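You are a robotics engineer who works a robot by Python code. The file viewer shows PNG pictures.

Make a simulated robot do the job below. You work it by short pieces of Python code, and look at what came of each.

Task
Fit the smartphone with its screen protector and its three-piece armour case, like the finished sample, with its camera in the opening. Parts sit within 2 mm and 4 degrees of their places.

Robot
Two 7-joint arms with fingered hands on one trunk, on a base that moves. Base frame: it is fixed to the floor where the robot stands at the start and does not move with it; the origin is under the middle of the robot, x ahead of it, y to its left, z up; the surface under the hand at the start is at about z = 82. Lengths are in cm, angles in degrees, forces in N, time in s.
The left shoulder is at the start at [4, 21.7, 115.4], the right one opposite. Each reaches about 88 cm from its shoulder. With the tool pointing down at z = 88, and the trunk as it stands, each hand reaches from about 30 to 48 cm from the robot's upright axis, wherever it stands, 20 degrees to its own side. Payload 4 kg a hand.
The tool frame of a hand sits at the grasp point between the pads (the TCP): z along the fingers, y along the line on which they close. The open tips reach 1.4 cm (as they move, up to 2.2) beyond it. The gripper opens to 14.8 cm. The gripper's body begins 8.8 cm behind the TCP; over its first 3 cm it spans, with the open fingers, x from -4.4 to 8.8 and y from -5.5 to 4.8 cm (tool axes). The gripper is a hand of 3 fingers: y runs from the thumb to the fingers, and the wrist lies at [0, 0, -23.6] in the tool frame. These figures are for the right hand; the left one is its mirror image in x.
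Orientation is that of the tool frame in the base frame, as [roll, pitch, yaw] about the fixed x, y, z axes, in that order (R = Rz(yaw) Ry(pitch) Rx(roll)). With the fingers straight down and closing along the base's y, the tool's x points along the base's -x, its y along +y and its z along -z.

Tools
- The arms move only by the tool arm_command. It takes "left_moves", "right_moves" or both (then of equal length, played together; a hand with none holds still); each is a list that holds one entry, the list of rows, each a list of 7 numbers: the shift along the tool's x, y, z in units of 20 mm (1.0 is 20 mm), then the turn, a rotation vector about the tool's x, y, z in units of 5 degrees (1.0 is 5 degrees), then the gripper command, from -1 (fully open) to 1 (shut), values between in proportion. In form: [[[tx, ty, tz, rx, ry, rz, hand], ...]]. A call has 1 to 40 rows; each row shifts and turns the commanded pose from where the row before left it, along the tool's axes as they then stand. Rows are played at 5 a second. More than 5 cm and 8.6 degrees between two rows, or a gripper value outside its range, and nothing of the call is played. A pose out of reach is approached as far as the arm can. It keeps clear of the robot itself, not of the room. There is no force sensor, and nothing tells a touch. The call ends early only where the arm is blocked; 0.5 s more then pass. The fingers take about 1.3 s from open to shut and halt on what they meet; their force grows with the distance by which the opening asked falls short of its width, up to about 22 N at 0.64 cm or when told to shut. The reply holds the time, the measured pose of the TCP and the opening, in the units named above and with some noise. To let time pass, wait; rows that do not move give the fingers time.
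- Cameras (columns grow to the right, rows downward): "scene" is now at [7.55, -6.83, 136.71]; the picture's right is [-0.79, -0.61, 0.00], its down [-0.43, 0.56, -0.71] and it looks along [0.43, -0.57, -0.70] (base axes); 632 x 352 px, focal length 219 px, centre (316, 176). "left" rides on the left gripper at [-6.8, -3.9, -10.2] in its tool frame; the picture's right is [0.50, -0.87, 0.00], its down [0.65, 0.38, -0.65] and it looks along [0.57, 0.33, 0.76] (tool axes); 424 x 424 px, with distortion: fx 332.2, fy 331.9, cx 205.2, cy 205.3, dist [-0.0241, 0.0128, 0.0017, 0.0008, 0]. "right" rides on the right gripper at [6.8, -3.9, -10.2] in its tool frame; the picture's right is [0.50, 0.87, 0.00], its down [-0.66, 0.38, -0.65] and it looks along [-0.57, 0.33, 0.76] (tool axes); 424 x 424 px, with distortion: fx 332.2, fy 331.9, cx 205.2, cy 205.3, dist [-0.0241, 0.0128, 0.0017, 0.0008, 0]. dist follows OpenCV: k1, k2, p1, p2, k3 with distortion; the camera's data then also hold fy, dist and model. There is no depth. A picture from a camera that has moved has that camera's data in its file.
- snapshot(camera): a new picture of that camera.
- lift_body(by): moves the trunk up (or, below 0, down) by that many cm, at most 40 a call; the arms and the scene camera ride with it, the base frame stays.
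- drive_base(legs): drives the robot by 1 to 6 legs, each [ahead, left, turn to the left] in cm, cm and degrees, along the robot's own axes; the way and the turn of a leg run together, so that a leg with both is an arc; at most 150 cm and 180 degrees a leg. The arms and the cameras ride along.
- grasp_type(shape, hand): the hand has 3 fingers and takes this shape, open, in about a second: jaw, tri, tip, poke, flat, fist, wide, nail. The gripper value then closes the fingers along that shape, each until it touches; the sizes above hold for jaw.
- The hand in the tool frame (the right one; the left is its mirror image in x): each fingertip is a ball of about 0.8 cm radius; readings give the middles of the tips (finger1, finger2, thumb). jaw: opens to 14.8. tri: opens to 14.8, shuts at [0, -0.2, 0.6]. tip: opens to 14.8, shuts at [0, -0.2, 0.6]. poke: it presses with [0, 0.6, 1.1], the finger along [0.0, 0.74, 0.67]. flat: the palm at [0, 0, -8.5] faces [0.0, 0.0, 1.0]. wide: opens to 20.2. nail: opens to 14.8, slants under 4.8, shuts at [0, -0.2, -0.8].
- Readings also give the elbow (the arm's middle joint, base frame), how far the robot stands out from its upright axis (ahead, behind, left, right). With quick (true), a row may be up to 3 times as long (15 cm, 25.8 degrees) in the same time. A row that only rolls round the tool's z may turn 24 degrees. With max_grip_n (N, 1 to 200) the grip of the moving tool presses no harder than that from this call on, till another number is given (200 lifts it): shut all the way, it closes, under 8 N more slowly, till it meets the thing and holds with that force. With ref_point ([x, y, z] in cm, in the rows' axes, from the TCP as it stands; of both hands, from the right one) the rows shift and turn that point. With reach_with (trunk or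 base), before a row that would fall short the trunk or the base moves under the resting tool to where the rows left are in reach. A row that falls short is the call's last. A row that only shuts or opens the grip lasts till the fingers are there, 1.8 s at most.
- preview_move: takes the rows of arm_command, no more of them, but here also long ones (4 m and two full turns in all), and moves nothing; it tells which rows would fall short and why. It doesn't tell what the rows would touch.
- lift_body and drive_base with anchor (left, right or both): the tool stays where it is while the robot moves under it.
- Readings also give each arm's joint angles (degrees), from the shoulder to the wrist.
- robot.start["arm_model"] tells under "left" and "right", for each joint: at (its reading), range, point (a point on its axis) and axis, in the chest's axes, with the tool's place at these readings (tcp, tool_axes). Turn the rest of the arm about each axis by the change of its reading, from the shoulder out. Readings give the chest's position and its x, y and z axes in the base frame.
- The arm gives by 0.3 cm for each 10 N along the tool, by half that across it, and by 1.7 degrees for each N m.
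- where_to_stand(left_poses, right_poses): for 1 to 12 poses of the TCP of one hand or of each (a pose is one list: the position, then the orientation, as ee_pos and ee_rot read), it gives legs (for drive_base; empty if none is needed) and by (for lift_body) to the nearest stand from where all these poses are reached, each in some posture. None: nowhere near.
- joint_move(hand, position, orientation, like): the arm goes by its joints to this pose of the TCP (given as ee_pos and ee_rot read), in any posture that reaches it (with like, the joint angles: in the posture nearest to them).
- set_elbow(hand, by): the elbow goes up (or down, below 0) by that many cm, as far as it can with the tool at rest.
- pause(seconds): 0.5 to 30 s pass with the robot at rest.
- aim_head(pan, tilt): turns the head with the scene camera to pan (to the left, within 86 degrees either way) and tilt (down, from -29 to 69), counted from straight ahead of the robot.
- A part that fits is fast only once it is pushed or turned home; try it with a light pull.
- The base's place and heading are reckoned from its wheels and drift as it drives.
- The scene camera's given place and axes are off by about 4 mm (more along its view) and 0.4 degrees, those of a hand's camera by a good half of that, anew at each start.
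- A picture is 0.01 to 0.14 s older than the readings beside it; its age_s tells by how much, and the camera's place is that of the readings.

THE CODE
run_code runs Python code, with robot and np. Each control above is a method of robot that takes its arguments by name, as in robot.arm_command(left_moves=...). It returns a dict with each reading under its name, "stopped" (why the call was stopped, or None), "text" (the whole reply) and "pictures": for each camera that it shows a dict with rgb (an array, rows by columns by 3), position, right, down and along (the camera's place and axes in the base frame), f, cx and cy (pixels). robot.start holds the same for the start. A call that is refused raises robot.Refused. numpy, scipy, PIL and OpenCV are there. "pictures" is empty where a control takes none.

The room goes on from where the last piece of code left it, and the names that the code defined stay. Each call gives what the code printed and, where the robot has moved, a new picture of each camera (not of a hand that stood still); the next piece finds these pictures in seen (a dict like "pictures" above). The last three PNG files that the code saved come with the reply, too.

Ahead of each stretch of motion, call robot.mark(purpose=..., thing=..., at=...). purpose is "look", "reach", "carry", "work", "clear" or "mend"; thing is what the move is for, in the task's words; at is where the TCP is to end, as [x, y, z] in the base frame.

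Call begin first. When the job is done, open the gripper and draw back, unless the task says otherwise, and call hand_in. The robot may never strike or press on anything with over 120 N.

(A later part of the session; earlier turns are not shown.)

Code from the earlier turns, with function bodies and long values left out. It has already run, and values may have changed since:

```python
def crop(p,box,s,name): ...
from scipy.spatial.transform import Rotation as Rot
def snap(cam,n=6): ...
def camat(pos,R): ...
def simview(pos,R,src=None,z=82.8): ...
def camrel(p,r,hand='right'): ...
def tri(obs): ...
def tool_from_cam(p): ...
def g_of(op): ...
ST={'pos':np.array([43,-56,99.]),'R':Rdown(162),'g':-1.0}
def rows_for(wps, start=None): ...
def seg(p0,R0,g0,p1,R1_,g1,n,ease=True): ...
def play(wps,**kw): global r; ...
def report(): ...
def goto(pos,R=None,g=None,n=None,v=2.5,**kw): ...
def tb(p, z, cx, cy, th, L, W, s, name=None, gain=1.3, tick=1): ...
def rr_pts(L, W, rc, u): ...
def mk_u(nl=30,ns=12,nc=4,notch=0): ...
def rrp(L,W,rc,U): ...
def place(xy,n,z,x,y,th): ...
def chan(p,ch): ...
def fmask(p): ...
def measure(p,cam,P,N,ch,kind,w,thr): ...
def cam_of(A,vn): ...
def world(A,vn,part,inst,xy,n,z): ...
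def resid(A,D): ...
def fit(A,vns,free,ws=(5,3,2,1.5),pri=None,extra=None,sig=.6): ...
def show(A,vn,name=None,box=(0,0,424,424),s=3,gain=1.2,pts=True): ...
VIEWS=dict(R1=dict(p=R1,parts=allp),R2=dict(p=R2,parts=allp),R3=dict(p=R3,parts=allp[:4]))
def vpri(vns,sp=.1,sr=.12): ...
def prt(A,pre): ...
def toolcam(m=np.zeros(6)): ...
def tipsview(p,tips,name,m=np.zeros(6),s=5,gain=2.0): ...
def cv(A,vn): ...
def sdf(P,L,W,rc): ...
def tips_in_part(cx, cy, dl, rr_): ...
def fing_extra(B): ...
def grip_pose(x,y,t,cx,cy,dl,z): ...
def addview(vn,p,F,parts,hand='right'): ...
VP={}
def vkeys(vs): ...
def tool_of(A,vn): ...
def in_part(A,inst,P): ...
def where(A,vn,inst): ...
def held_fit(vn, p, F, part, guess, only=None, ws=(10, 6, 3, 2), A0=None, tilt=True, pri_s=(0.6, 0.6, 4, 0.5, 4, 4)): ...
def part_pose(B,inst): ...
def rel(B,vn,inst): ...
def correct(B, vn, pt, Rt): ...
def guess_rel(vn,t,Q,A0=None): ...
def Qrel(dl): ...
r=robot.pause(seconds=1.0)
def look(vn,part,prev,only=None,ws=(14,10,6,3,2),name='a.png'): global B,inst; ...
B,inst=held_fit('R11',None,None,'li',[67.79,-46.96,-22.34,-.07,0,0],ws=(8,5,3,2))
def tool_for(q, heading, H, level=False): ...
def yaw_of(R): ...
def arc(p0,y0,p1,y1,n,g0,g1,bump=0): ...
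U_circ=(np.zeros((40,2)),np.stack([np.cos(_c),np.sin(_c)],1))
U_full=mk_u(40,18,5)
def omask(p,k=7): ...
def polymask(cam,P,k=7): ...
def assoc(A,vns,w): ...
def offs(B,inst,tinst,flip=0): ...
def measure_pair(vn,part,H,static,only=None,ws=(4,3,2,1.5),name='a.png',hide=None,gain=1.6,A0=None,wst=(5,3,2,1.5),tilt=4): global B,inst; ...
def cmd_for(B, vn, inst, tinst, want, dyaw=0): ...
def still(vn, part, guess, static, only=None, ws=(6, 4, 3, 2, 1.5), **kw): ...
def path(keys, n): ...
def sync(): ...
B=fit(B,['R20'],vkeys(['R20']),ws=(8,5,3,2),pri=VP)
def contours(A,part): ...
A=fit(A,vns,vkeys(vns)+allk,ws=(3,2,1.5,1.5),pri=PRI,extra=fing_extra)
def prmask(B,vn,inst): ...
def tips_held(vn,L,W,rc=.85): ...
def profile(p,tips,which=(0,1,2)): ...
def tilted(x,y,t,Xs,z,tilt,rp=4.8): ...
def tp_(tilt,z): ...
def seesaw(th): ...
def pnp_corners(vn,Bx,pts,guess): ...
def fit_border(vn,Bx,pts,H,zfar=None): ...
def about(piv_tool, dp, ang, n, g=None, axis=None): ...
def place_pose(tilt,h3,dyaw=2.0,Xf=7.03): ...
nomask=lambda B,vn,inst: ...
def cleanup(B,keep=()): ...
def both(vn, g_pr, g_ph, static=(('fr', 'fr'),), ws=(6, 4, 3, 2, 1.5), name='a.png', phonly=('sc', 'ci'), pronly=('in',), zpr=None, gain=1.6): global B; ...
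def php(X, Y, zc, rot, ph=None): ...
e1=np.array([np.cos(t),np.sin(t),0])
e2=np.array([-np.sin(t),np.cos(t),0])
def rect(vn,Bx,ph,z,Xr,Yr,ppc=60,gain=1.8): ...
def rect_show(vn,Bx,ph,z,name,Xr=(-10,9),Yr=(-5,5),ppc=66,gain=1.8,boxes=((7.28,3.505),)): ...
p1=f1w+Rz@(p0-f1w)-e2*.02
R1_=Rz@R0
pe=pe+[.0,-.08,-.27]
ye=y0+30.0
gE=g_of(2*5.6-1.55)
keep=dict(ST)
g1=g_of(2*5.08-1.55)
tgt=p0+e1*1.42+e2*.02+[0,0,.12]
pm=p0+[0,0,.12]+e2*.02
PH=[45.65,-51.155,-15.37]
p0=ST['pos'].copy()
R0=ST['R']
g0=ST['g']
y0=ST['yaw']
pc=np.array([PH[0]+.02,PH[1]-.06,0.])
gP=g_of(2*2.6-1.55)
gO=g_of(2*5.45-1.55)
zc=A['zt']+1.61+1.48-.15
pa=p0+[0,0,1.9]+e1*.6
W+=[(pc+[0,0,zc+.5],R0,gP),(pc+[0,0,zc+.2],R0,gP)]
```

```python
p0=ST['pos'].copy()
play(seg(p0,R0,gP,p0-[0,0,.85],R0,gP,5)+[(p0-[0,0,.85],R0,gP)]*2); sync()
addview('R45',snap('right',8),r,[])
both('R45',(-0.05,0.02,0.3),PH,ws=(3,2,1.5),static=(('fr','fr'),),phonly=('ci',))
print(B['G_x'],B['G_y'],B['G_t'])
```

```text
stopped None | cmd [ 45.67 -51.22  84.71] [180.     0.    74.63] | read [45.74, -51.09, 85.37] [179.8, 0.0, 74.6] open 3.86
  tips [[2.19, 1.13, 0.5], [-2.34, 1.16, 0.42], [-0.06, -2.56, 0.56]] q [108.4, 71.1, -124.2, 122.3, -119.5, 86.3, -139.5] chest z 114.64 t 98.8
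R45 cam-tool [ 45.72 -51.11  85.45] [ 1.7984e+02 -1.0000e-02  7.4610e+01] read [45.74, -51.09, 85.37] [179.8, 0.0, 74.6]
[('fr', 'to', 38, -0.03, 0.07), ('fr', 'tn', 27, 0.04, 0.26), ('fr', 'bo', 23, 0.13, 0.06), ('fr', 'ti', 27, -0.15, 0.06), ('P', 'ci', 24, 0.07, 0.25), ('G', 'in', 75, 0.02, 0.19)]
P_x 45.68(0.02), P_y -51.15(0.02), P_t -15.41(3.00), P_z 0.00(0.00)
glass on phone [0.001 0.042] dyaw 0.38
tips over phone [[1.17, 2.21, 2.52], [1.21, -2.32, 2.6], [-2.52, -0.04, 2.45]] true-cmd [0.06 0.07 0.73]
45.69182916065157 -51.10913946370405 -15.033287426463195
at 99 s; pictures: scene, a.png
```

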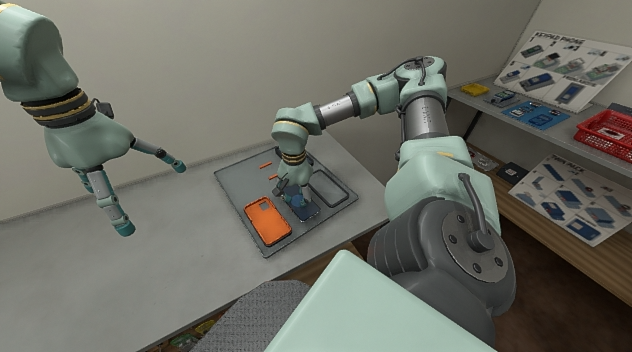

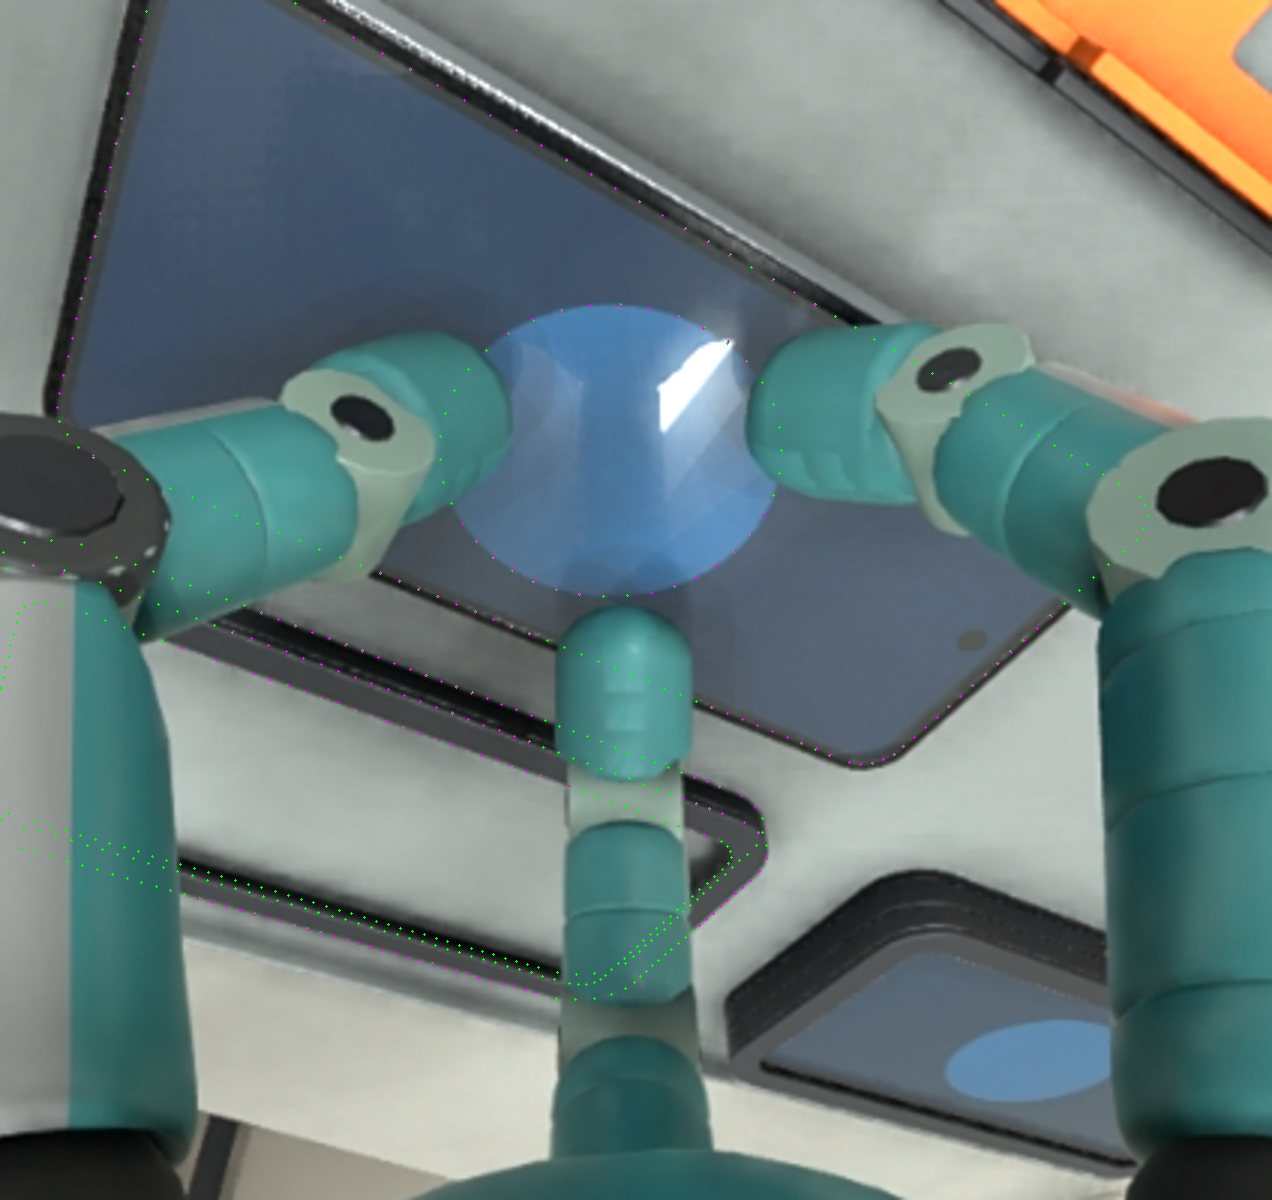

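```python
p0=ST['pos'].copy(); gO=g_of(2*5.6-1.55)
pg,Rg=php(-2.85,0,1.2,60); pg=pg+[.01,-.05,-.08]
robot.mark(purpose='reach',thing='smartphone',at=pg.tolist())
y0=ST['yaw']
W=[(p0+[0,0,.6],R0,gP),(p0+[0,0,1.2],R0,gP)]
keep=dict(ST); ST.update(pos=W[-1][0])
W+=path([((p0+pg)/2*[1,1,0]+[0,0,86.35],y0,(gP+gO)/2-.1),(pg+[0,0,1.9],y0,gO),(pg,y0,gO)],10)
ST.update(keep)
for w in W:
    tp=[w[0]+w[1]@np.array([((1-w[2])*7.4+1.55)/2*np.cos(a),((1-w[2])*7.4+1.55)/2*np.sin(a),.57]) for a in np.radians([30,150,270])]
    print(np.round(in_part(B,'P',tp),2).tolist())
play(W); sync()
addview('R46',snap('right',8),r,[])
both('R46',(0,0.03,0.3),PH,ws=(3,2,1.5),static=(('fr','fr'),),phonly=('ci',))
print(B['G_x'],B['G_y'],B['G_t'])
rect_show('R46',B,PH,1.484,'b.png',boxes=((7.28,3.505),(7.117,3.317)))
```

```text
[[1.31, 2.19, 2.32], [1.31, -2.32, 2.32], [-2.59, -0.07, 2.32]]
[[1.31, 2.19, 2.92], [1.31, -2.32, 2.92], [-2.59, -0.07, 2.92]]
[[1.19, 2.76, 3.14], [1.2, -2.89, 3.14], [-3.7, -0.07, 3.14]]
[[1.05, 3.28, 3.29], [1.05, -3.41, 3.29], [-4.75, -0.07, 3.29]]
[[0.86, 3.73, 3.36], [0.86, -3.85, 3.36], [-5.7, -0.07, 3.36]]
[[0.57, 4.13, 3.33], [0.58, -4.25, 3.33], [-6.68, -0.07, 3.33]]
[[0.22, 4.52, 3.24], [0.22, -4.64, 3.24], [-7.72, -0.07, 3.24]]
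[[-0.03, 4.77, 3.1], [-0.02, -4.88, 3.1], [-8.38, -0.06, 3.1]]
[[-0.06, 4.79, 2.88], [-0.05, -4.91, 2.88], [-8.45, -0.06, 2.88]]
[[-0.06, 4.79, 2.45], [-0.05, -4.91, 2.45], [-8.45, -0.06, 2.45]]
[[-0.06, 4.79, 1.85], [-0.05, -4.91, 1.85], [-8.45, -0.06, 1.85]]
[[-0.06, 4.79, 1.13], [-0.05, -4.91, 1.13], [-8.45, -0.06, 1.13]]
stopped None | cmd [ 42.91 -50.45  84.12] [180.     0.    74.63] | read [42.85, -50.52, 84.36] [179.9, 0.0, 74.6] open 9.47
  tips [[4.85, 2.8, 0.53], [-4.79, 2.79, 0.6], [-0.01, -5.65, 0.58]] q [106.8, 73.7, -124.6, 128.3, -123.3, 86.3, -135.2] chest z 114.71 t 101.7
R46 cam-tool [ 42.96 -50.5   84.32] [-1.7998e+02  5.0000e-02  7.4640e+01] read [42.85, -50.52, 84.36] [179.9, 0.0, 74.6]
[('fr', 'to', 71, -0.0, 0.09), ('fr', 'tn', 35, -0.01, 0.1), ('fr', 'bo', 36, 0.12, 0.08), ('fr', 'ti', 34, -0.12, 0.12), ('P', 'ci', 40, 0.01, 0.15), ('G', 'in', 111, 0.04, 0.22)]
P_x 45.65(0.02), P_y -51.15(0.01), P_t -15.38(3.00), P_z 0.00(0.00)
glass on phone [-0.015  0.039] dyaw 0.33
tips over phone [[-0.06, 4.79, 1.43], [-0.08, -4.85, 1.37], [-8.51, -0.07, 1.39]] true-cmd [-0.04  0.    0.27]
45.645185427140134 -51.11036853413996 -15.047911356530294
at 102 s; pictures: scene, right, a.png, b.png
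```

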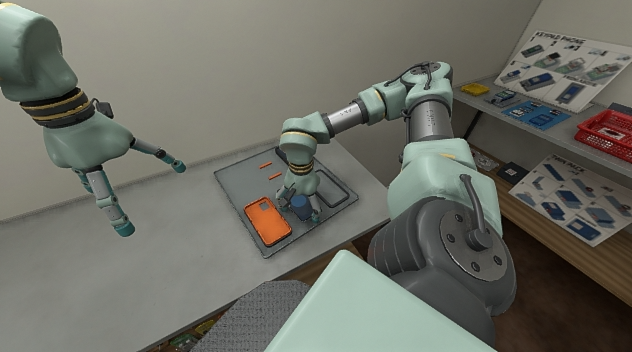

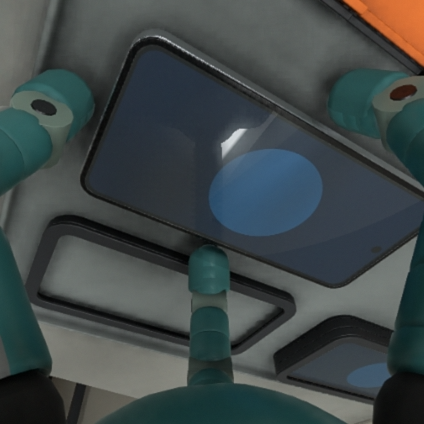

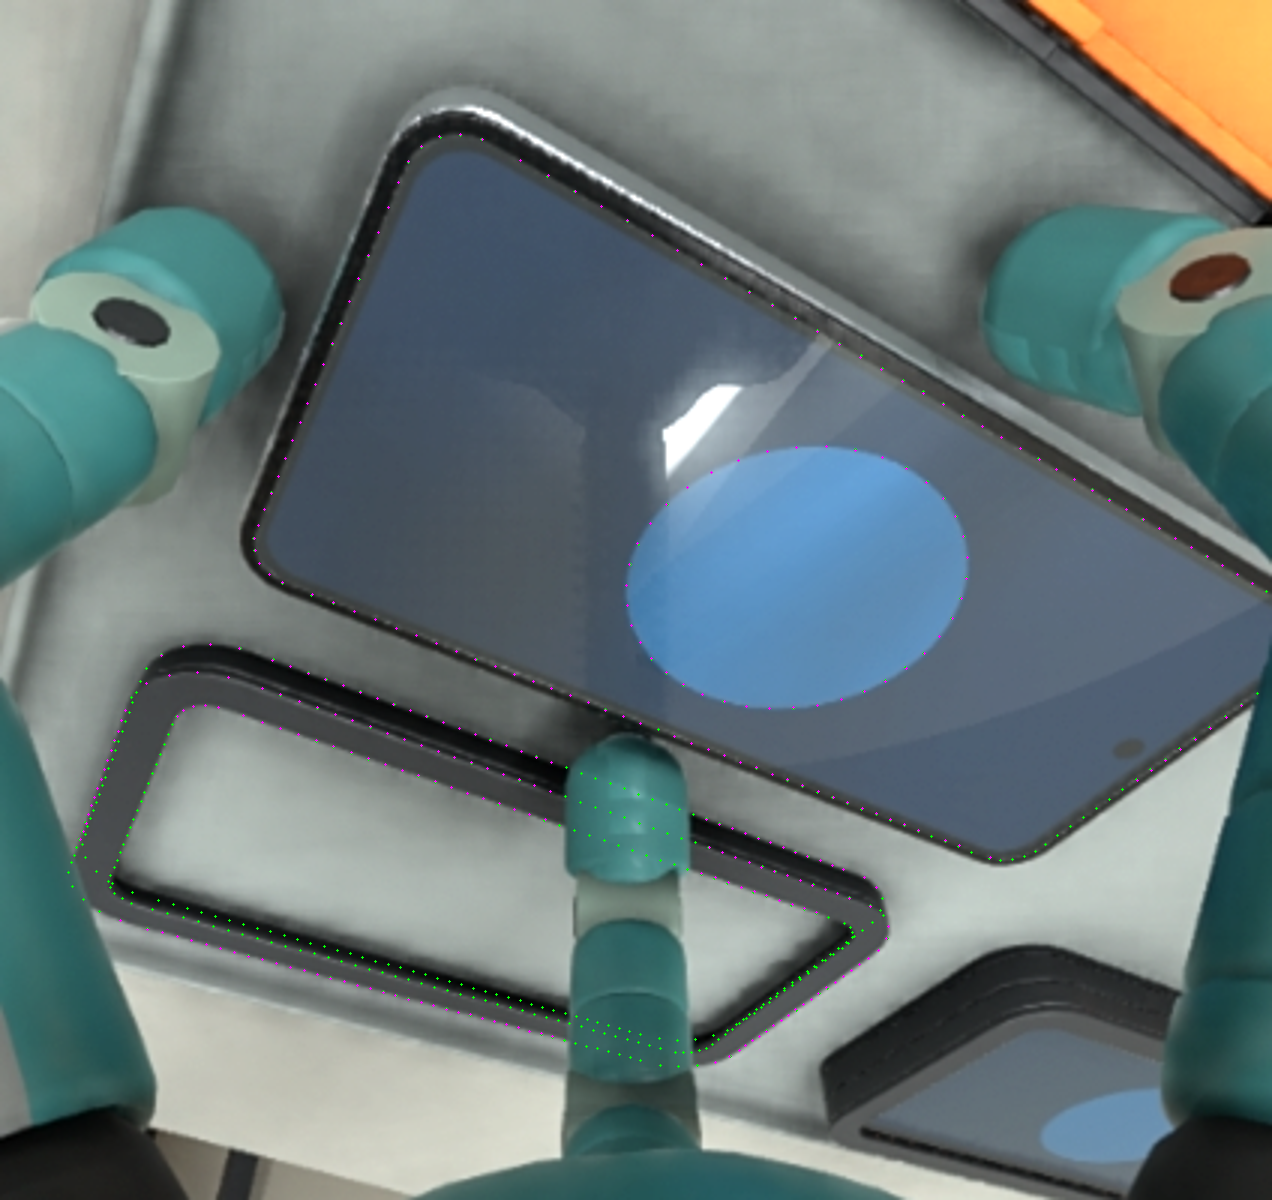

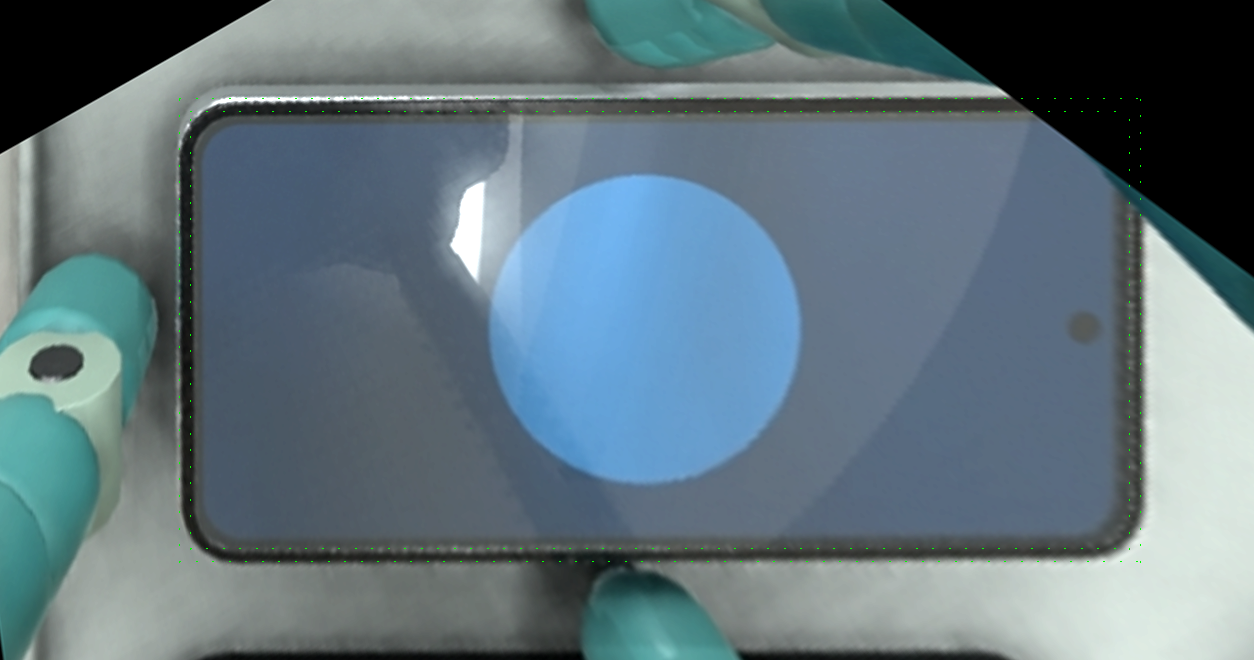

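```python
p0=ST['pos'].copy(); p1=p0+[0,0,-.22]+e2*.03
play([(p0+[0,0,-.14],R0,gO),(p1,R0,gO),(p1,R0,1.0),(p1,R0,1.0),(p1,R0,1.0),(p1,R0,1.0)],max_grip_n=7.9); sync()
addview('R47',snap('right',8),r,[])
both('R47',(0,0.03,0.3),PH,ws=(5,3,2,1.5),static=(('fr','fr'),),phonly=('ci',))
print(B['G_x'],B['G_y'],B['G_t'])
rect_show('R47',B,PH,1.484,'b.png',boxes=((7.28,3.505),(7.117,3.317)))
```

```text
stopped None | cmd [ 42.92 -50.42  83.9 ] [180.     0.    74.63] | read [42.96, -50.45, 83.98] [179.9, 0.0, 74.6] open 7.99
  tips [[4.12, 2.24, 0.62], [-4.02, 2.3, 0.56], [0.0, -4.91, 0.59]] q [106.2, 73.5, -124.6, 128.2, -123.6, 85.8, -134.7] chest z 114.71 t 103.8
R47 cam-tool [ 42.78 -50.38  83.99] [179.92  -0.    74.57] read [42.96, -50.45, 83.98] [179.9, 0.0, 74.6]
[('fr', 'to', 65, -0.02, 0.08), ('fr', 'tn', 35, -0.01, 0.11), ('fr', 'bo', 35, 0.13, 0.09), ('fr', 'ti', 36, -0.13, 0.17), ('P', 'ci', 40, -0.02, 0.17), ('G', 'in', 87, 0.04, 0.18)]
P_x 45.80(0.02), P_y -51.19(0.02), P_t -15.36(3.00), P_z 0.00(0.00)
glass on phone [-0.027  0.039] dyaw 0.34
tips over phone [[-0.78, 4.11, 0.95], [-0.73, -4.03, 1.01], [-7.93, -0.01, 0.97]] true-cmd [-0.04  0.02  0.09]
45.78050453502734 -51.14989681019586 -15.020127479164064
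at 104 s; pictures: scene, right, a.png, b.png
```

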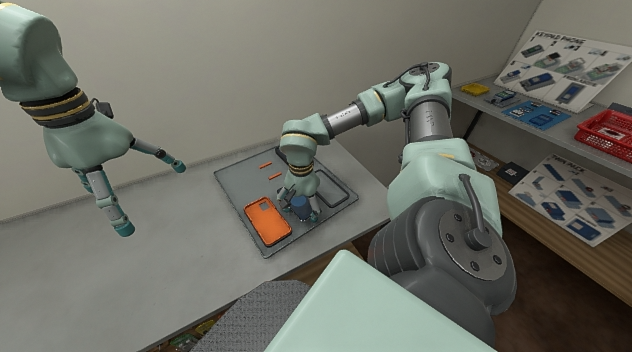

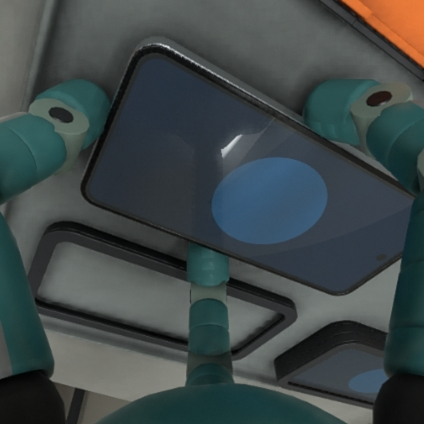

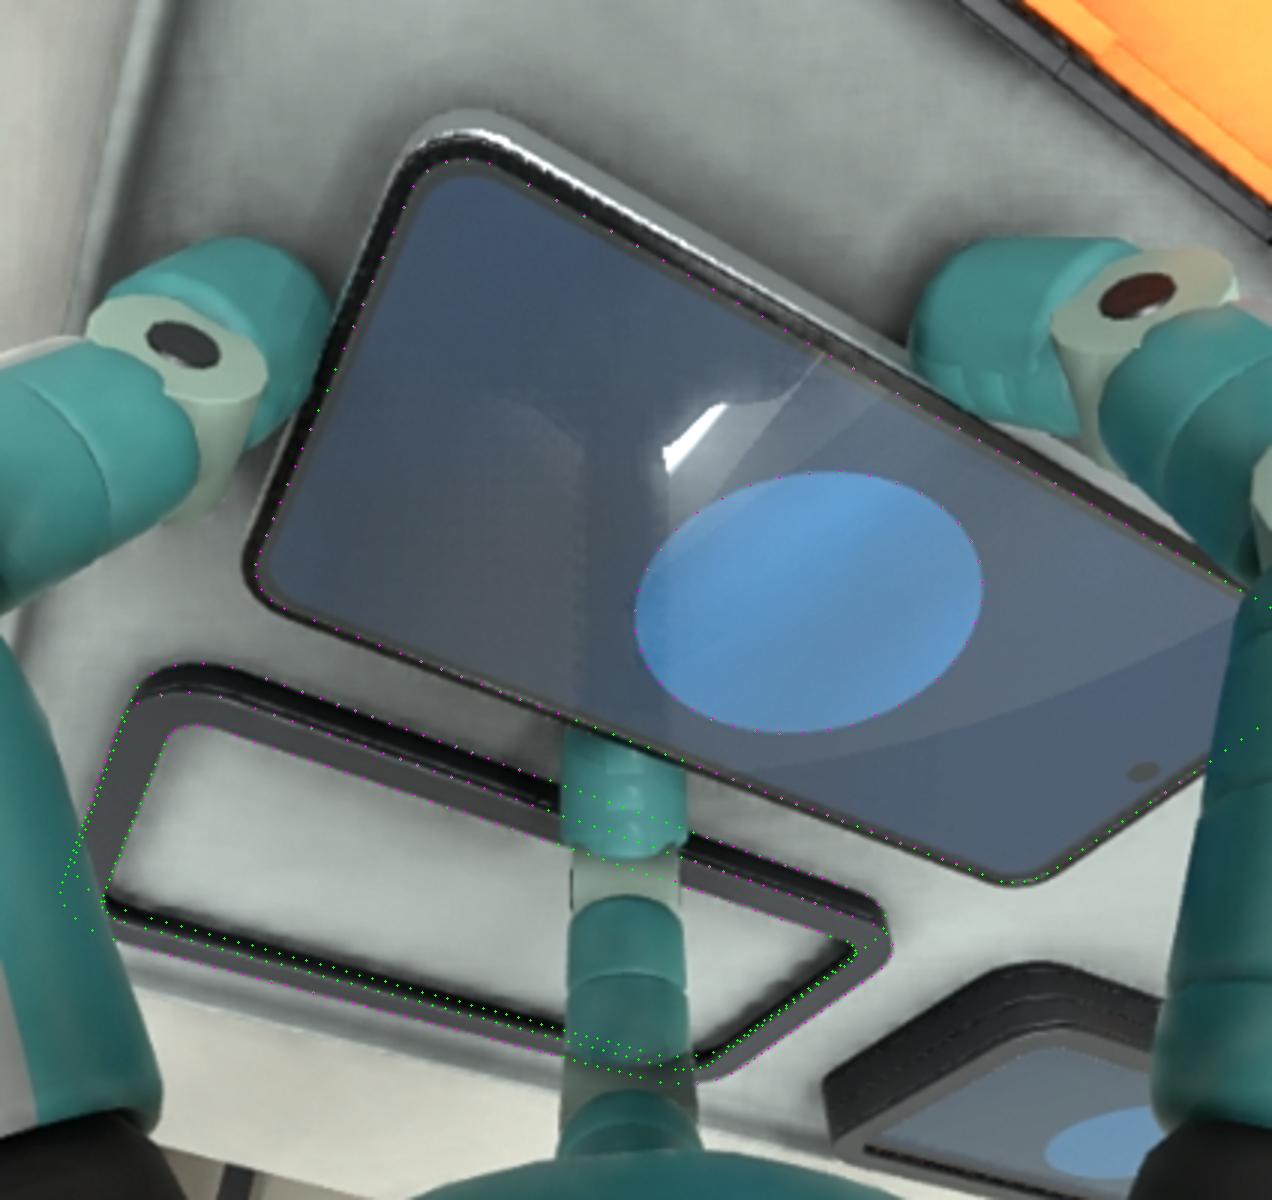

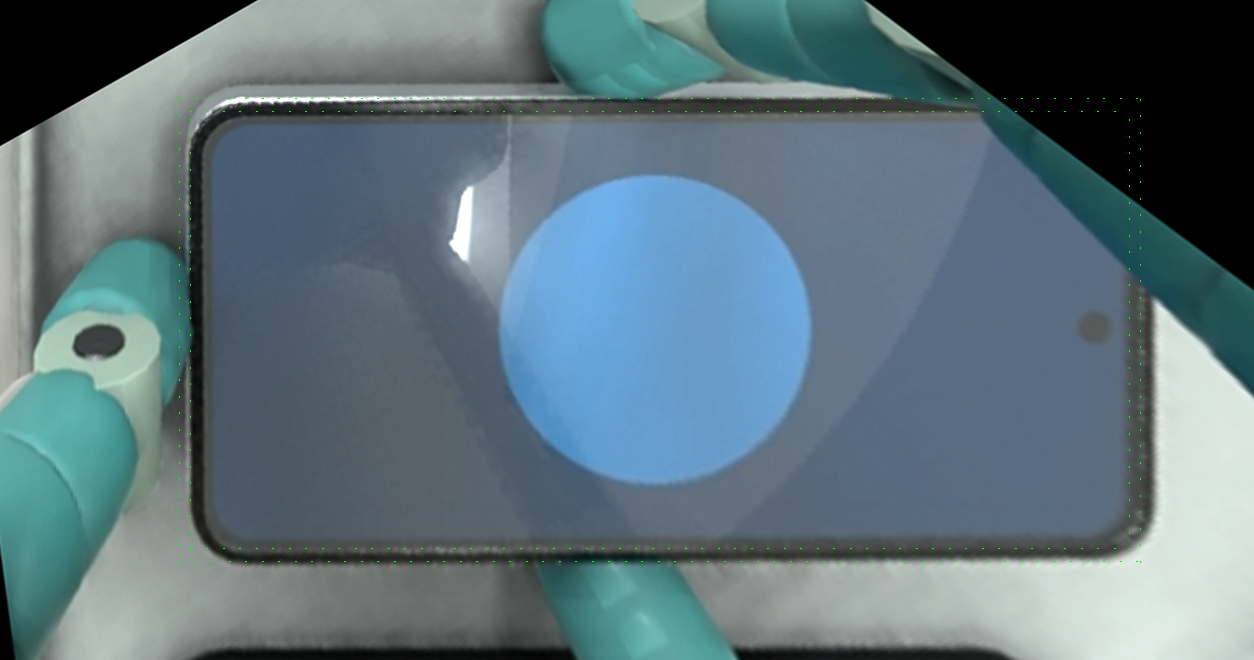

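```python
crop(np.clip(VIEWS['R40']['p']['rgb']*1.8,0,255).astype(np.uint8),(150,0,340,70),6,'a.png')
```

```text
at 104 s; pictures: a.png
```

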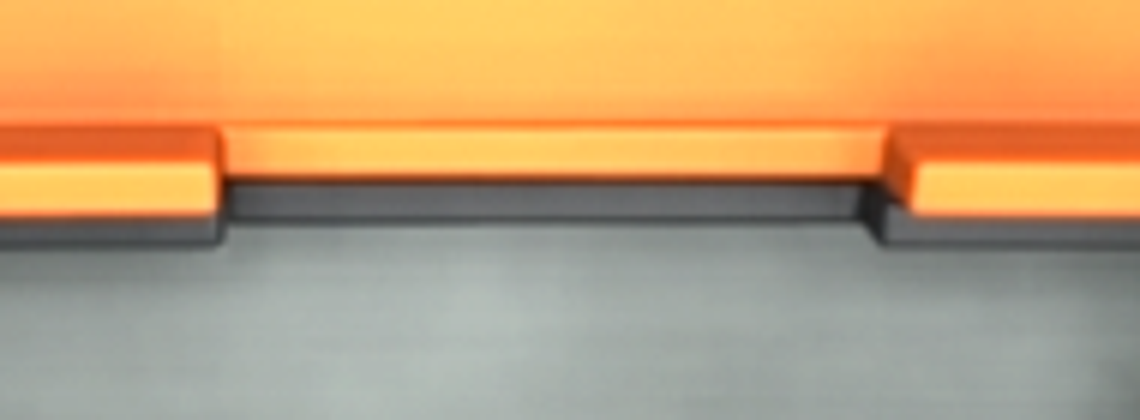

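```python
B['P_t']=B['G_t']-.33
Hph=rel(B,'R47','P'); print(Hph[0].round(2),Rot.from_matrix(Hph[1]).as_euler('xyz',degrees=True).round(2))
p0=ST['pos'].copy()
robot.mark(purpose='carry',thing='smartphone, into the liner',at=[45.7,-40.1,84.3])
play([(p0+[0,0,.2],R0,1.),(p0+[0,0,.55],R0,1.),(p0+[0,0,1.0],R0,1.),(p0+[0,0,1.4],R0,1.)]); sync()
addview('R48',snap('right',8),r,[])
Hg=rel(B,'R47','G')
def ph_held(vn,H,A0=None,ws=(4,3,2,1.5)):
    # phone and glass as one body: fit the glass's inner edge and the blue disc with one free pose
    global B,inst
    B=dict(A0 or A); B['pg_dummy']=0.
    for k in vkeys([vn]): B.setdefault(k,VP[k][0])
    B,inst=held_fit(vn,None,None,'pg',guess_rel(vn,*H,A0=B),ws=ws,A0=B,pri_s=(.6,.6,4,.5,4,4))
    H=rel(B,vn,inst); print('part in tool',H[0].round(2),Rot.from_matrix(H[1]).as_euler('xyz',degrees=True).round(2)); return H
_cont1=contours
GO=[-0.02,0.035,0.33]
def contours(A,part):
    if part!='pg': return _cont1(A,part)
    out=[]
    xy,n=rrp(A['pr_Li'],A['pr_Wi'],A['pr_ri'],U_full); a=np.radians(GO[2]); Q=np.array([[np.cos(a),-np.sin(a)],[np.sin(a),np.cos(a)]])
    out.append(('in',xy@Q.T+GO[:2],n@Q.T,A['ph_h']-.6+A['pr_h'],'Y','fall',0,4))
    xy,n=rrp(2*A['ph_c'],2*A['ph_c'],A['ph_c'],U_circ); out.append(('ci',xy+(A['ph_cx'],0),n,A['ph_h'],'B','fall',0,8))
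    return out
H47=ph_held('R47',Hph); H48=ph_held('R48',H47)
VIEWS['R48']['parts']=[('pg',inst)]; show(B,'R48','a.png',(0,0,424,400),3,gain=1.6)
```

```text
[0.01 3.02 1.57] [-1.7999e+02 -3.0000e-02  8.9940e+01]
stopped None | cmd [ 42.92 -50.42  85.3 ] [180.     0.    74.63] | read [42.92, -50.37, 85.52] [-180.0, 0.0, 74.6] open 7.95
  tips [[4.12, 2.24, 0.62], [-4.1, 2.39, 0.66], [0.0, -4.91, 0.59]] q [108.3, 73.9, -123.8, 128.6, -122.4, 88.4, -136.3] chest z 114.71 t 105.0
R48 cam-tool [ 42.88 -50.31  85.48] [-1.7992e+02  5.0000e-02  7.4590e+01] read [42.92, -50.37, 85.52] [-180.0, 0.0, 74.6]
hR47pg_x 45.76(0.01), hR47pg_y -51.19(0.01), hR47pg_t -15.68(0.08), hR47pg_z -0.04(0.02), hR47pg_a 0.58(0.21), hR47pg_b 0.79(0.09)
n 137 rms 0.55
part in tool [0.02 2.99 1.61] [-179.65   -1.01   90.26]
hR48pg_x 45.83(0.01), hR48pg_y -51.12(0.01), hR48pg_t -15.63(0.08), hR48pg_z 1.43(0.02), hR48pg_a 0.65(0.21), hR48pg_b 1.64(0.09)
n 136 rms 0.54
part in tool [0.02 3.04 1.64] [-179.79   -1.71   90.22]
at 105 s; pictures: scene, right, a.png
```

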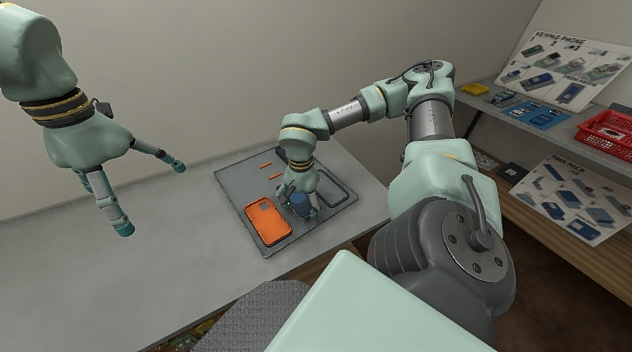

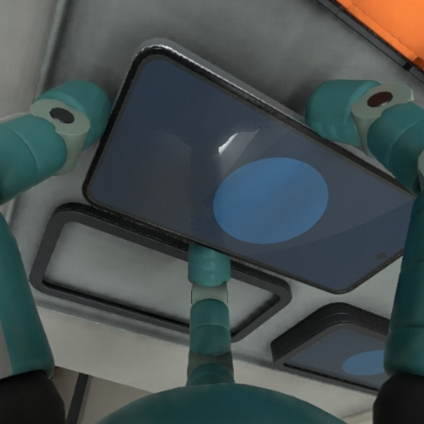

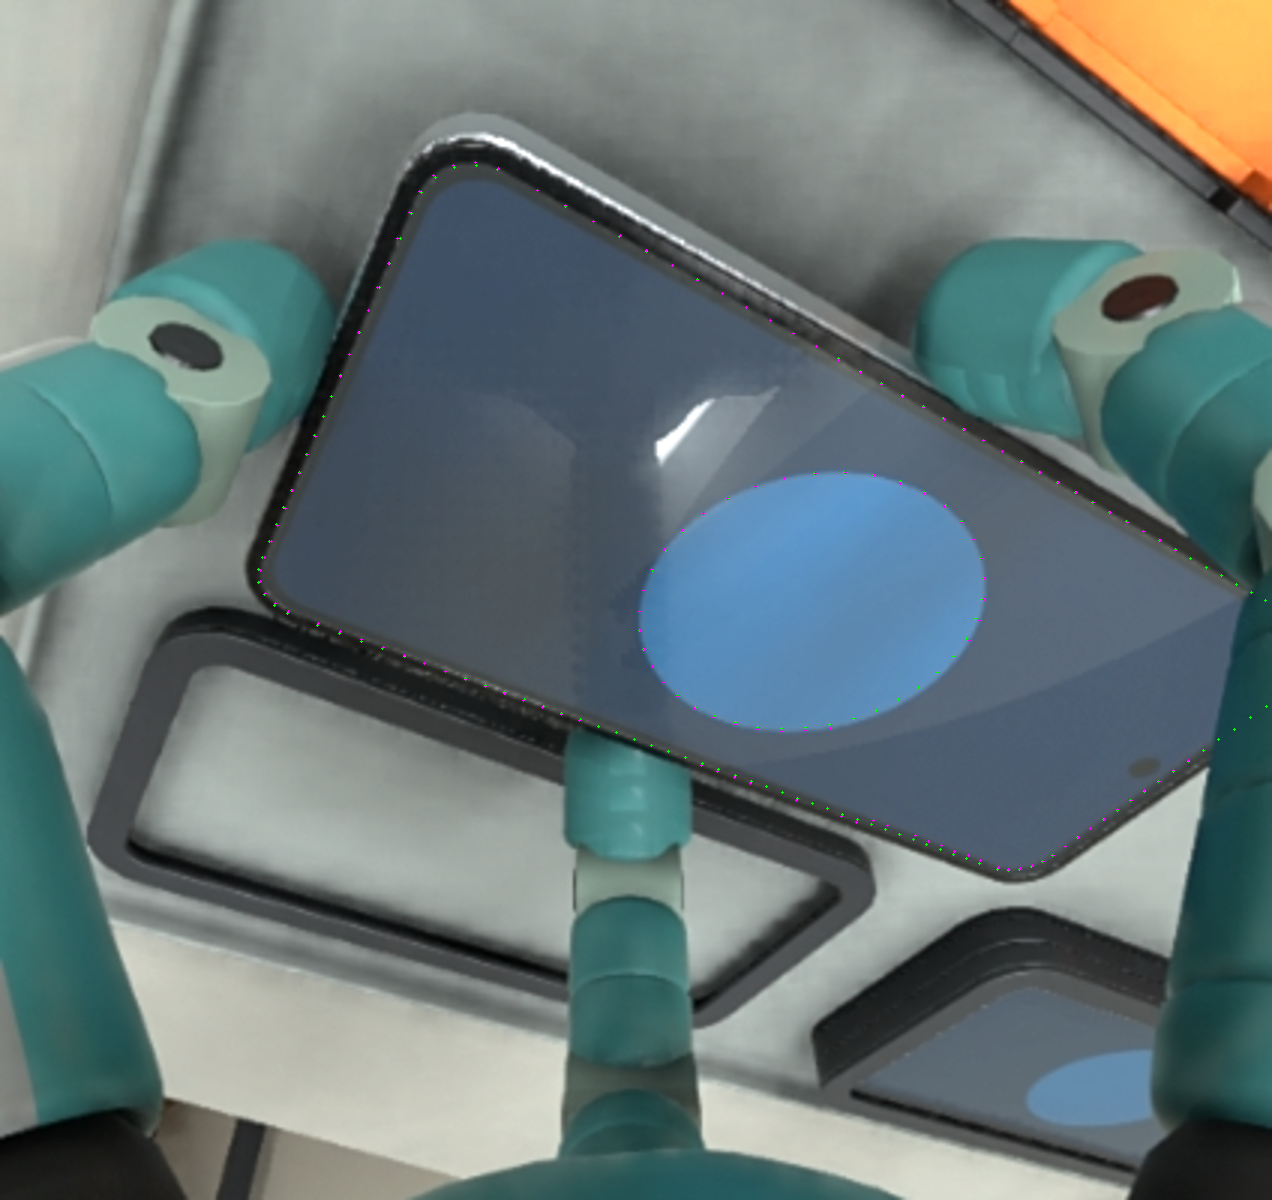

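```python
for e,x in zip(B['_D'],resid(B,B['_D'])): print(e[4],np.round(x,1))
```

```text
in [-0.1 -0.1 -0.1  0.1  0.1  0.2  0.1  0.1  0.   0.3  0.2 -0.1 -0.3 -0.2
 -0.3 -0.2 -0.1  0.1  0.   0.   0.   0.   0.   0.4  0.3  0.4  0.4  0.2
  0.2  0.1 -0.  -0.  -0.  -0.  -0.  -0.  -0.   0.  -0.1 -0.1 -0.1  0.
 -0.3 -0.8 -1.  -0.8 -0.6  0.5  0.5  0.4  0.4  0.3  0.2  0.3  0.2 -0.
 -0.1 -0.3 -0.2 -0.5 -0.3 -0.8 -0.7  0.8  0.6  0.5  0.8  0.8  0.7  0.6
  0.4  0.4  0.2  0.1 -0.  -0.2 -0.2 -0.4 -0.3 -0.3 -0.3 -0.4 -0.7 -0.8
 -0.8 -0.8 -0.9 -0.9 -1.   1.5  1.5  1.5  1.2  1.3  1.   1.   1.   0.7
  0.3  0.5  0.2 -0.1]
ci [-1.4 -1.3 -0.9 -0.5 -0.3 -0.   0.1  0.3  0.3  0.4  0.2  0.1  0.2 -0.
  0.1 -0.1 -0.  -0.1 -0.2 -0.2  0.   0.1  0.2  0.2  0.1 -0.1 -0.1 -0.4
 -0.5 -0.7 -0.8 -1.  -0.9 -1.3]
at 105 s; pictures: none, as the robot has not moved
```

```python
Bt=dict(A)
for k in vkeys(['R47']): Bt[k]=VP[k][0]
for k,v in zip('xytzab',guess_rel('R47',*Hph,A0=Bt)): Bt['T_'+k]=v
print({k:round(float(Bt['T_'+k]),3) for k in 'xytzab'})
VIEWS['R47']['parts']=[('pg','T')]; VIEWS['R47']['hide']={}
D=assoc(Bt,['R47'],2.)
for e,x in zip(D,resid(Bt,D)): print(e[4],len(x),np.round(x,1))
B2=fit(Bt,['R47'],['T_'+k for k in 'xytzab'],ws=(2,1.5)); prt(B2,'T_')
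for e,x in zip(B2['_D'],resid(B2,B2['_D'])): print(e[4],len(x),np.std(x))
```

```text
{'x': 45.793, 'y': -51.204, 't': -15.357, 'z': -0.002, 'a': -0.007, 'b': -0.057}
in 88 [-0.2 -0.3 -0.3 -0.3 -0.3 -0.5 -0.2 -0.2 -0.1  0.  -0.1 -0.1 -0.1 -0.1
  0.1  0.3  0.3  0.4  0.2  0.2  0.   0.   0.  -0.1 -0.1  0.  -0.2 -0.1
  0.  -0.1  0.  -0.1 -0.1 -0.3 -0.5 -0.5 -0.6 -0.3 -0.1 -0.1 -0.1 -0.2
 -0.1 -0.1 -0.2 -0.1 -0.1 -0.2 -0.2 -0.4 -0.2 -0.3 -0.3 -0.3  0.1  0.1
 -0.1  0.   0.3  0.2  0.1  0.2  0.1  0.2  0.   0.1 -0.2  0.  -0.2 -0.1
 -0.1  0.   0.1  0.   0.   0.1  0.   0.2  0.1  0.1  0.3  0.2  0.3  0.2
  0.3  0.5  0.4  0.5]
ci 40 [-0.3 -0.3 -0.2 -0.1 -0.1  0.   0.1  0.2  0.2  0.2  0.2  0.2  0.1 -0.1
  0.1 -0.1 -0.1  0.  -0.3 -0.2 -0.3 -0.3 -0.1  0.   0.   0.   0.1  0.1
  0.1  0.1  0.2  0.1  0.2  0.2  0.1  0.  -0.2 -0.1 -0.2 -0.3]
T_x 45.79(0.00), T_y -51.19(0.01), T_t -15.35(0.08), T_z 0.01(0.01), T_a 0.14(0.16), T_b -0.14(0.11)
in 87 0.1722225426094269
ci 40 0.14157185787839816
at 105 s; pictures: none, as the robot has not moved
```

```python
H47=ph_held('R47',Hph,ws=(2,1.5))
def ph_held2(vn,H):
    # the disc first (shift only), then disc and glass together
    global B,inst
    B=dict(A)
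    for k in vkeys([vn]): B.setdefault(k,VP[k][0])
    VIEWS[vn]['hide']={}
    B,inst=held_fit(vn,None,None,'pg',guess_rel(vn,*H,A0=B),ws=(5,3),only=('ci',),A0=B,pri_s=(.6,.6,.01,.03,.3,.6))
    return ph_held(vn,rel(B,vn,inst),ws=(2,2,1.5,1.5))
H48=ph_held2('R48',H47)
for e,x in zip(B['_D'],resid(B,B['_D'])): print(e[4],len(x),np.std(x))
VIEWS['R48']['parts']=[('pg',inst)]; show(B,'R48','a.png',(0,0,424,400),3,gain=1.6)
```

```text
hR47pg_x 45.79(0.00), hR47pg_y -51.19(0.01), hR47pg_t -15.35(0.08), hR47pg_z 0.01(0.01), hR47pg_a 0.14(0.16), hR47pg_b -0.14(0.11)
n 127 rms 0.16
part in tool [0.03 3.02 1.56] [-179.83    0.     89.94]
hR48pg_x 45.86(0.01), hR48pg_y -51.12(0.02), hR48pg_t -15.34(0.01), hR48pg_z 1.49(0.02), hR48pg_a 0.31(0.21), hR48pg_b 0.33(0.29)
n 40 rms 0.08
hR48pg_x 45.86(0.00), hR48pg_y -51.12(0.01), hR48pg_t -15.29(0.08), hR48pg_z 1.48(0.01), hR48pg_a 0.25(0.16), hR48pg_b 0.66(0.11)
n 129 rms 0.18
part in tool [0.03 3.07 1.6 ] [-179.91   -0.66   89.88]
in 89 0.18565043163661427
ci 40 0.15841715989784624
at 105 s; pictures: a.png
```

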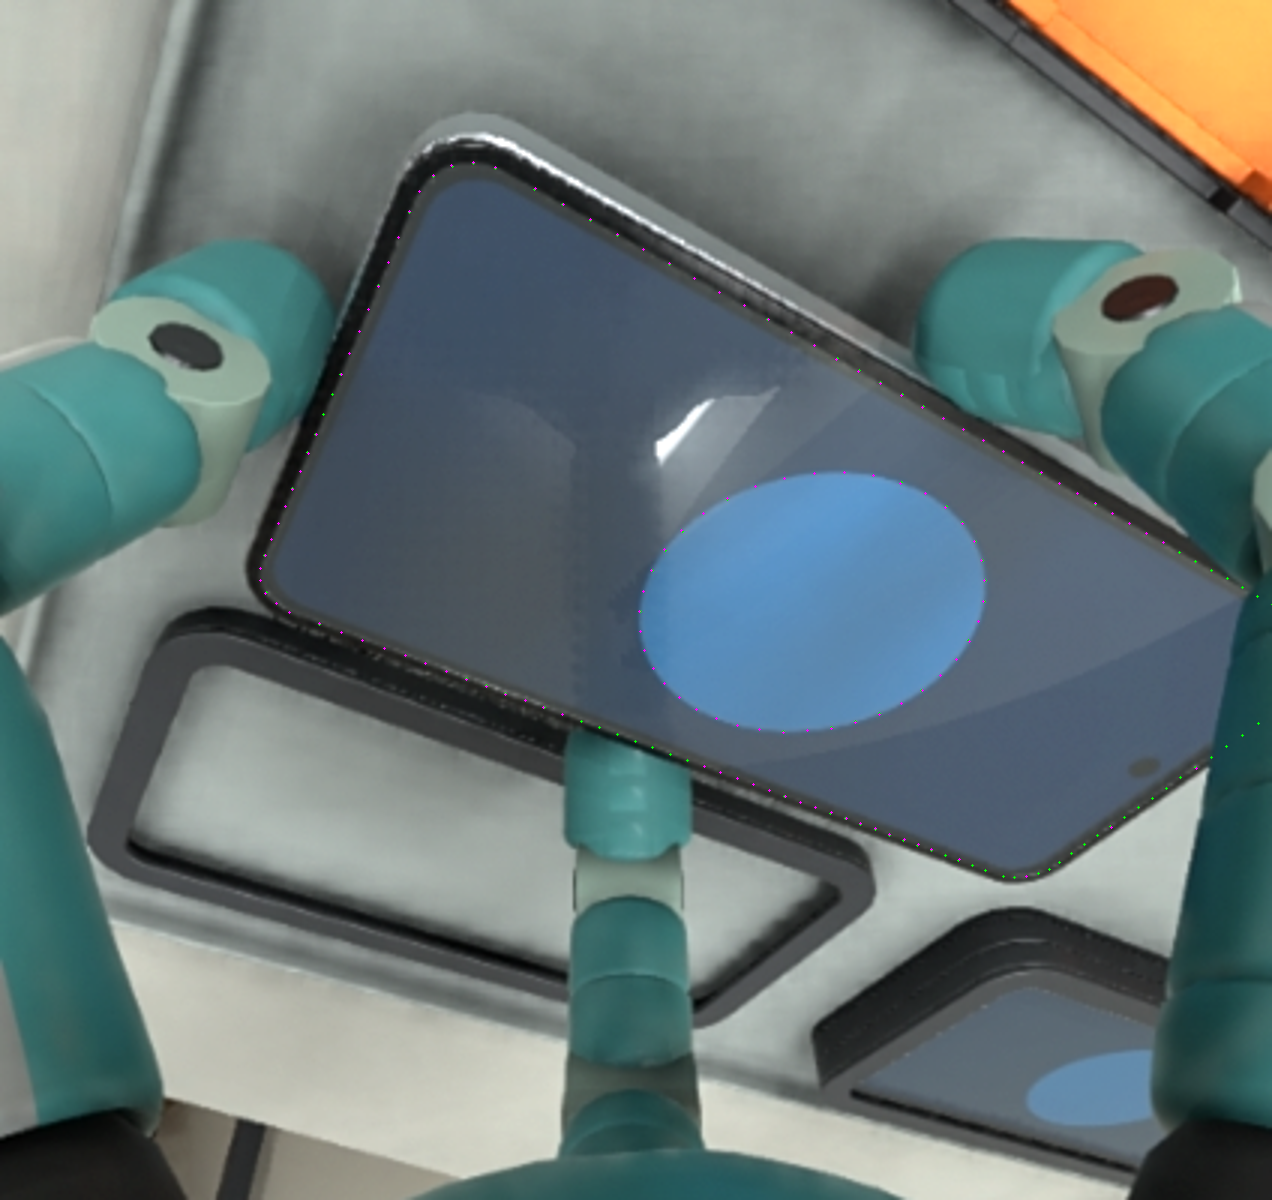

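```python
LI=[48.53,-40.86,-15.6]
def tool_for_tilt(q,heading,pitch,H):
    # tool pose that puts the held part at q with this heading, far end down by pitch
    a=np.radians(heading); ax=np.array([-np.sin(a),np.cos(a),0])
    Q=Rot.from_rotvec(np.radians(pitch)*ax).as_matrix()@Rot.from_euler('z',heading,degrees=True).as_matrix()
    R=Q@H[1].T; return np.array(q)-R@H[0],R
pt,Rt=tool_for_tilt([LI[0],LI[1],A['zt']+1.6],LI[2],3.0,H48)
pt=pt+[.04,-.04,-.15]
print(pt,Rot.from_matrix(Rt).as_euler('xyz',degrees=True))
p0=ST['pos'].copy(); Rs=ST['R'].copy(); rv=Rot.from_matrix(Rs.T@Rt).as_rotvec(); W=[]; n=11
for i in range(1,n+1):
    t=i/n; u=np.clip((t-.05)/.9,0,1); s=(1-np.cos(np.pi*u))/2
    p=p0+(pt-p0)*s; p[2]=p0[2]+(pt[2]-p0[2])*t+.65*np.sin(np.pi*t)**.6
    W.append((p,Rs@Rot.from_rotvec(rv*s).as_matrix(),1.))
print(np.round([w[0] for w in W],2))
play(W); sync()
addview('R49',snap('right',8),r,[])
H49=ph_held2('R49',H48)
VIEWS['R49']['parts']=[('pg',inst)]; show(B,'R49','a.png',(0,0,424,400),3,gain=1.4)
```

```text
[ 45.67323048 -40.11758637  85.59035898] [-1.77663898e+02  9.74978385e-02  7.42872339e+01]
[[ 42.93 -50.37  85.63]
 [ 43.06 -49.88  85.8 ]
 [ 43.32 -48.94  85.93]
 [ 43.67 -47.63  86.02]
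 [ 44.08 -46.08  86.08]
 [ 44.51 -44.46  86.1 ]
 [ 44.93 -42.91  86.1 ]
 [ 45.28 -41.6   86.06]
 [ 45.53 -40.65  85.99]
 [ 45.66 -40.17  85.87]
 [ 45.67 -40.12  85.59]]
stopped None | cmd [ 45.67 -40.12  85.59] [-1.7766e+02  1.0000e-01  7.4290e+01] | read [45.67, -40.18, 85.77] [-177.6, -0.1, 74.4] open 7.94
  tips [[4.1, 2.37, 0.54], [-4.1, 2.39, 0.66], [0.01, -4.82, 0.48]] q [101.6, 55.7, -116.4, 127.4, -118.1, 86.7, -119.4] chest z 114.71 t 107.8
R49 cam-tool [ 45.68 -40.18  85.87] [-1.7768e+02 -2.0000e-02  7.4370e+01] read [45.67, -40.18, 85.77] [-177.6, -0.1, 74.4]
hR49pg_x 48.61(0.01), hR49pg_y -41.00(0.02), hR49pg_t -15.49(0.01), hR49pg_z 1.66(0.02), hR49pg_a 1.11(0.21), hR49pg_b 3.05(0.29)
n 40 rms 0.07
hR49pg_x 48.60(0.01), hR49pg_y -40.98(0.01), hR49pg_t -15.76(0.09), hR49pg_z 1.67(0.01), hR49pg_a 1.16(0.17), hR49pg_b 3.47(0.12)
n 126 rms 0.18
part in tool [0.01 3.1  1.6 ] [-179.88   -1.29   90.15]
at 108 s; pictures: scene, right, a.png
```

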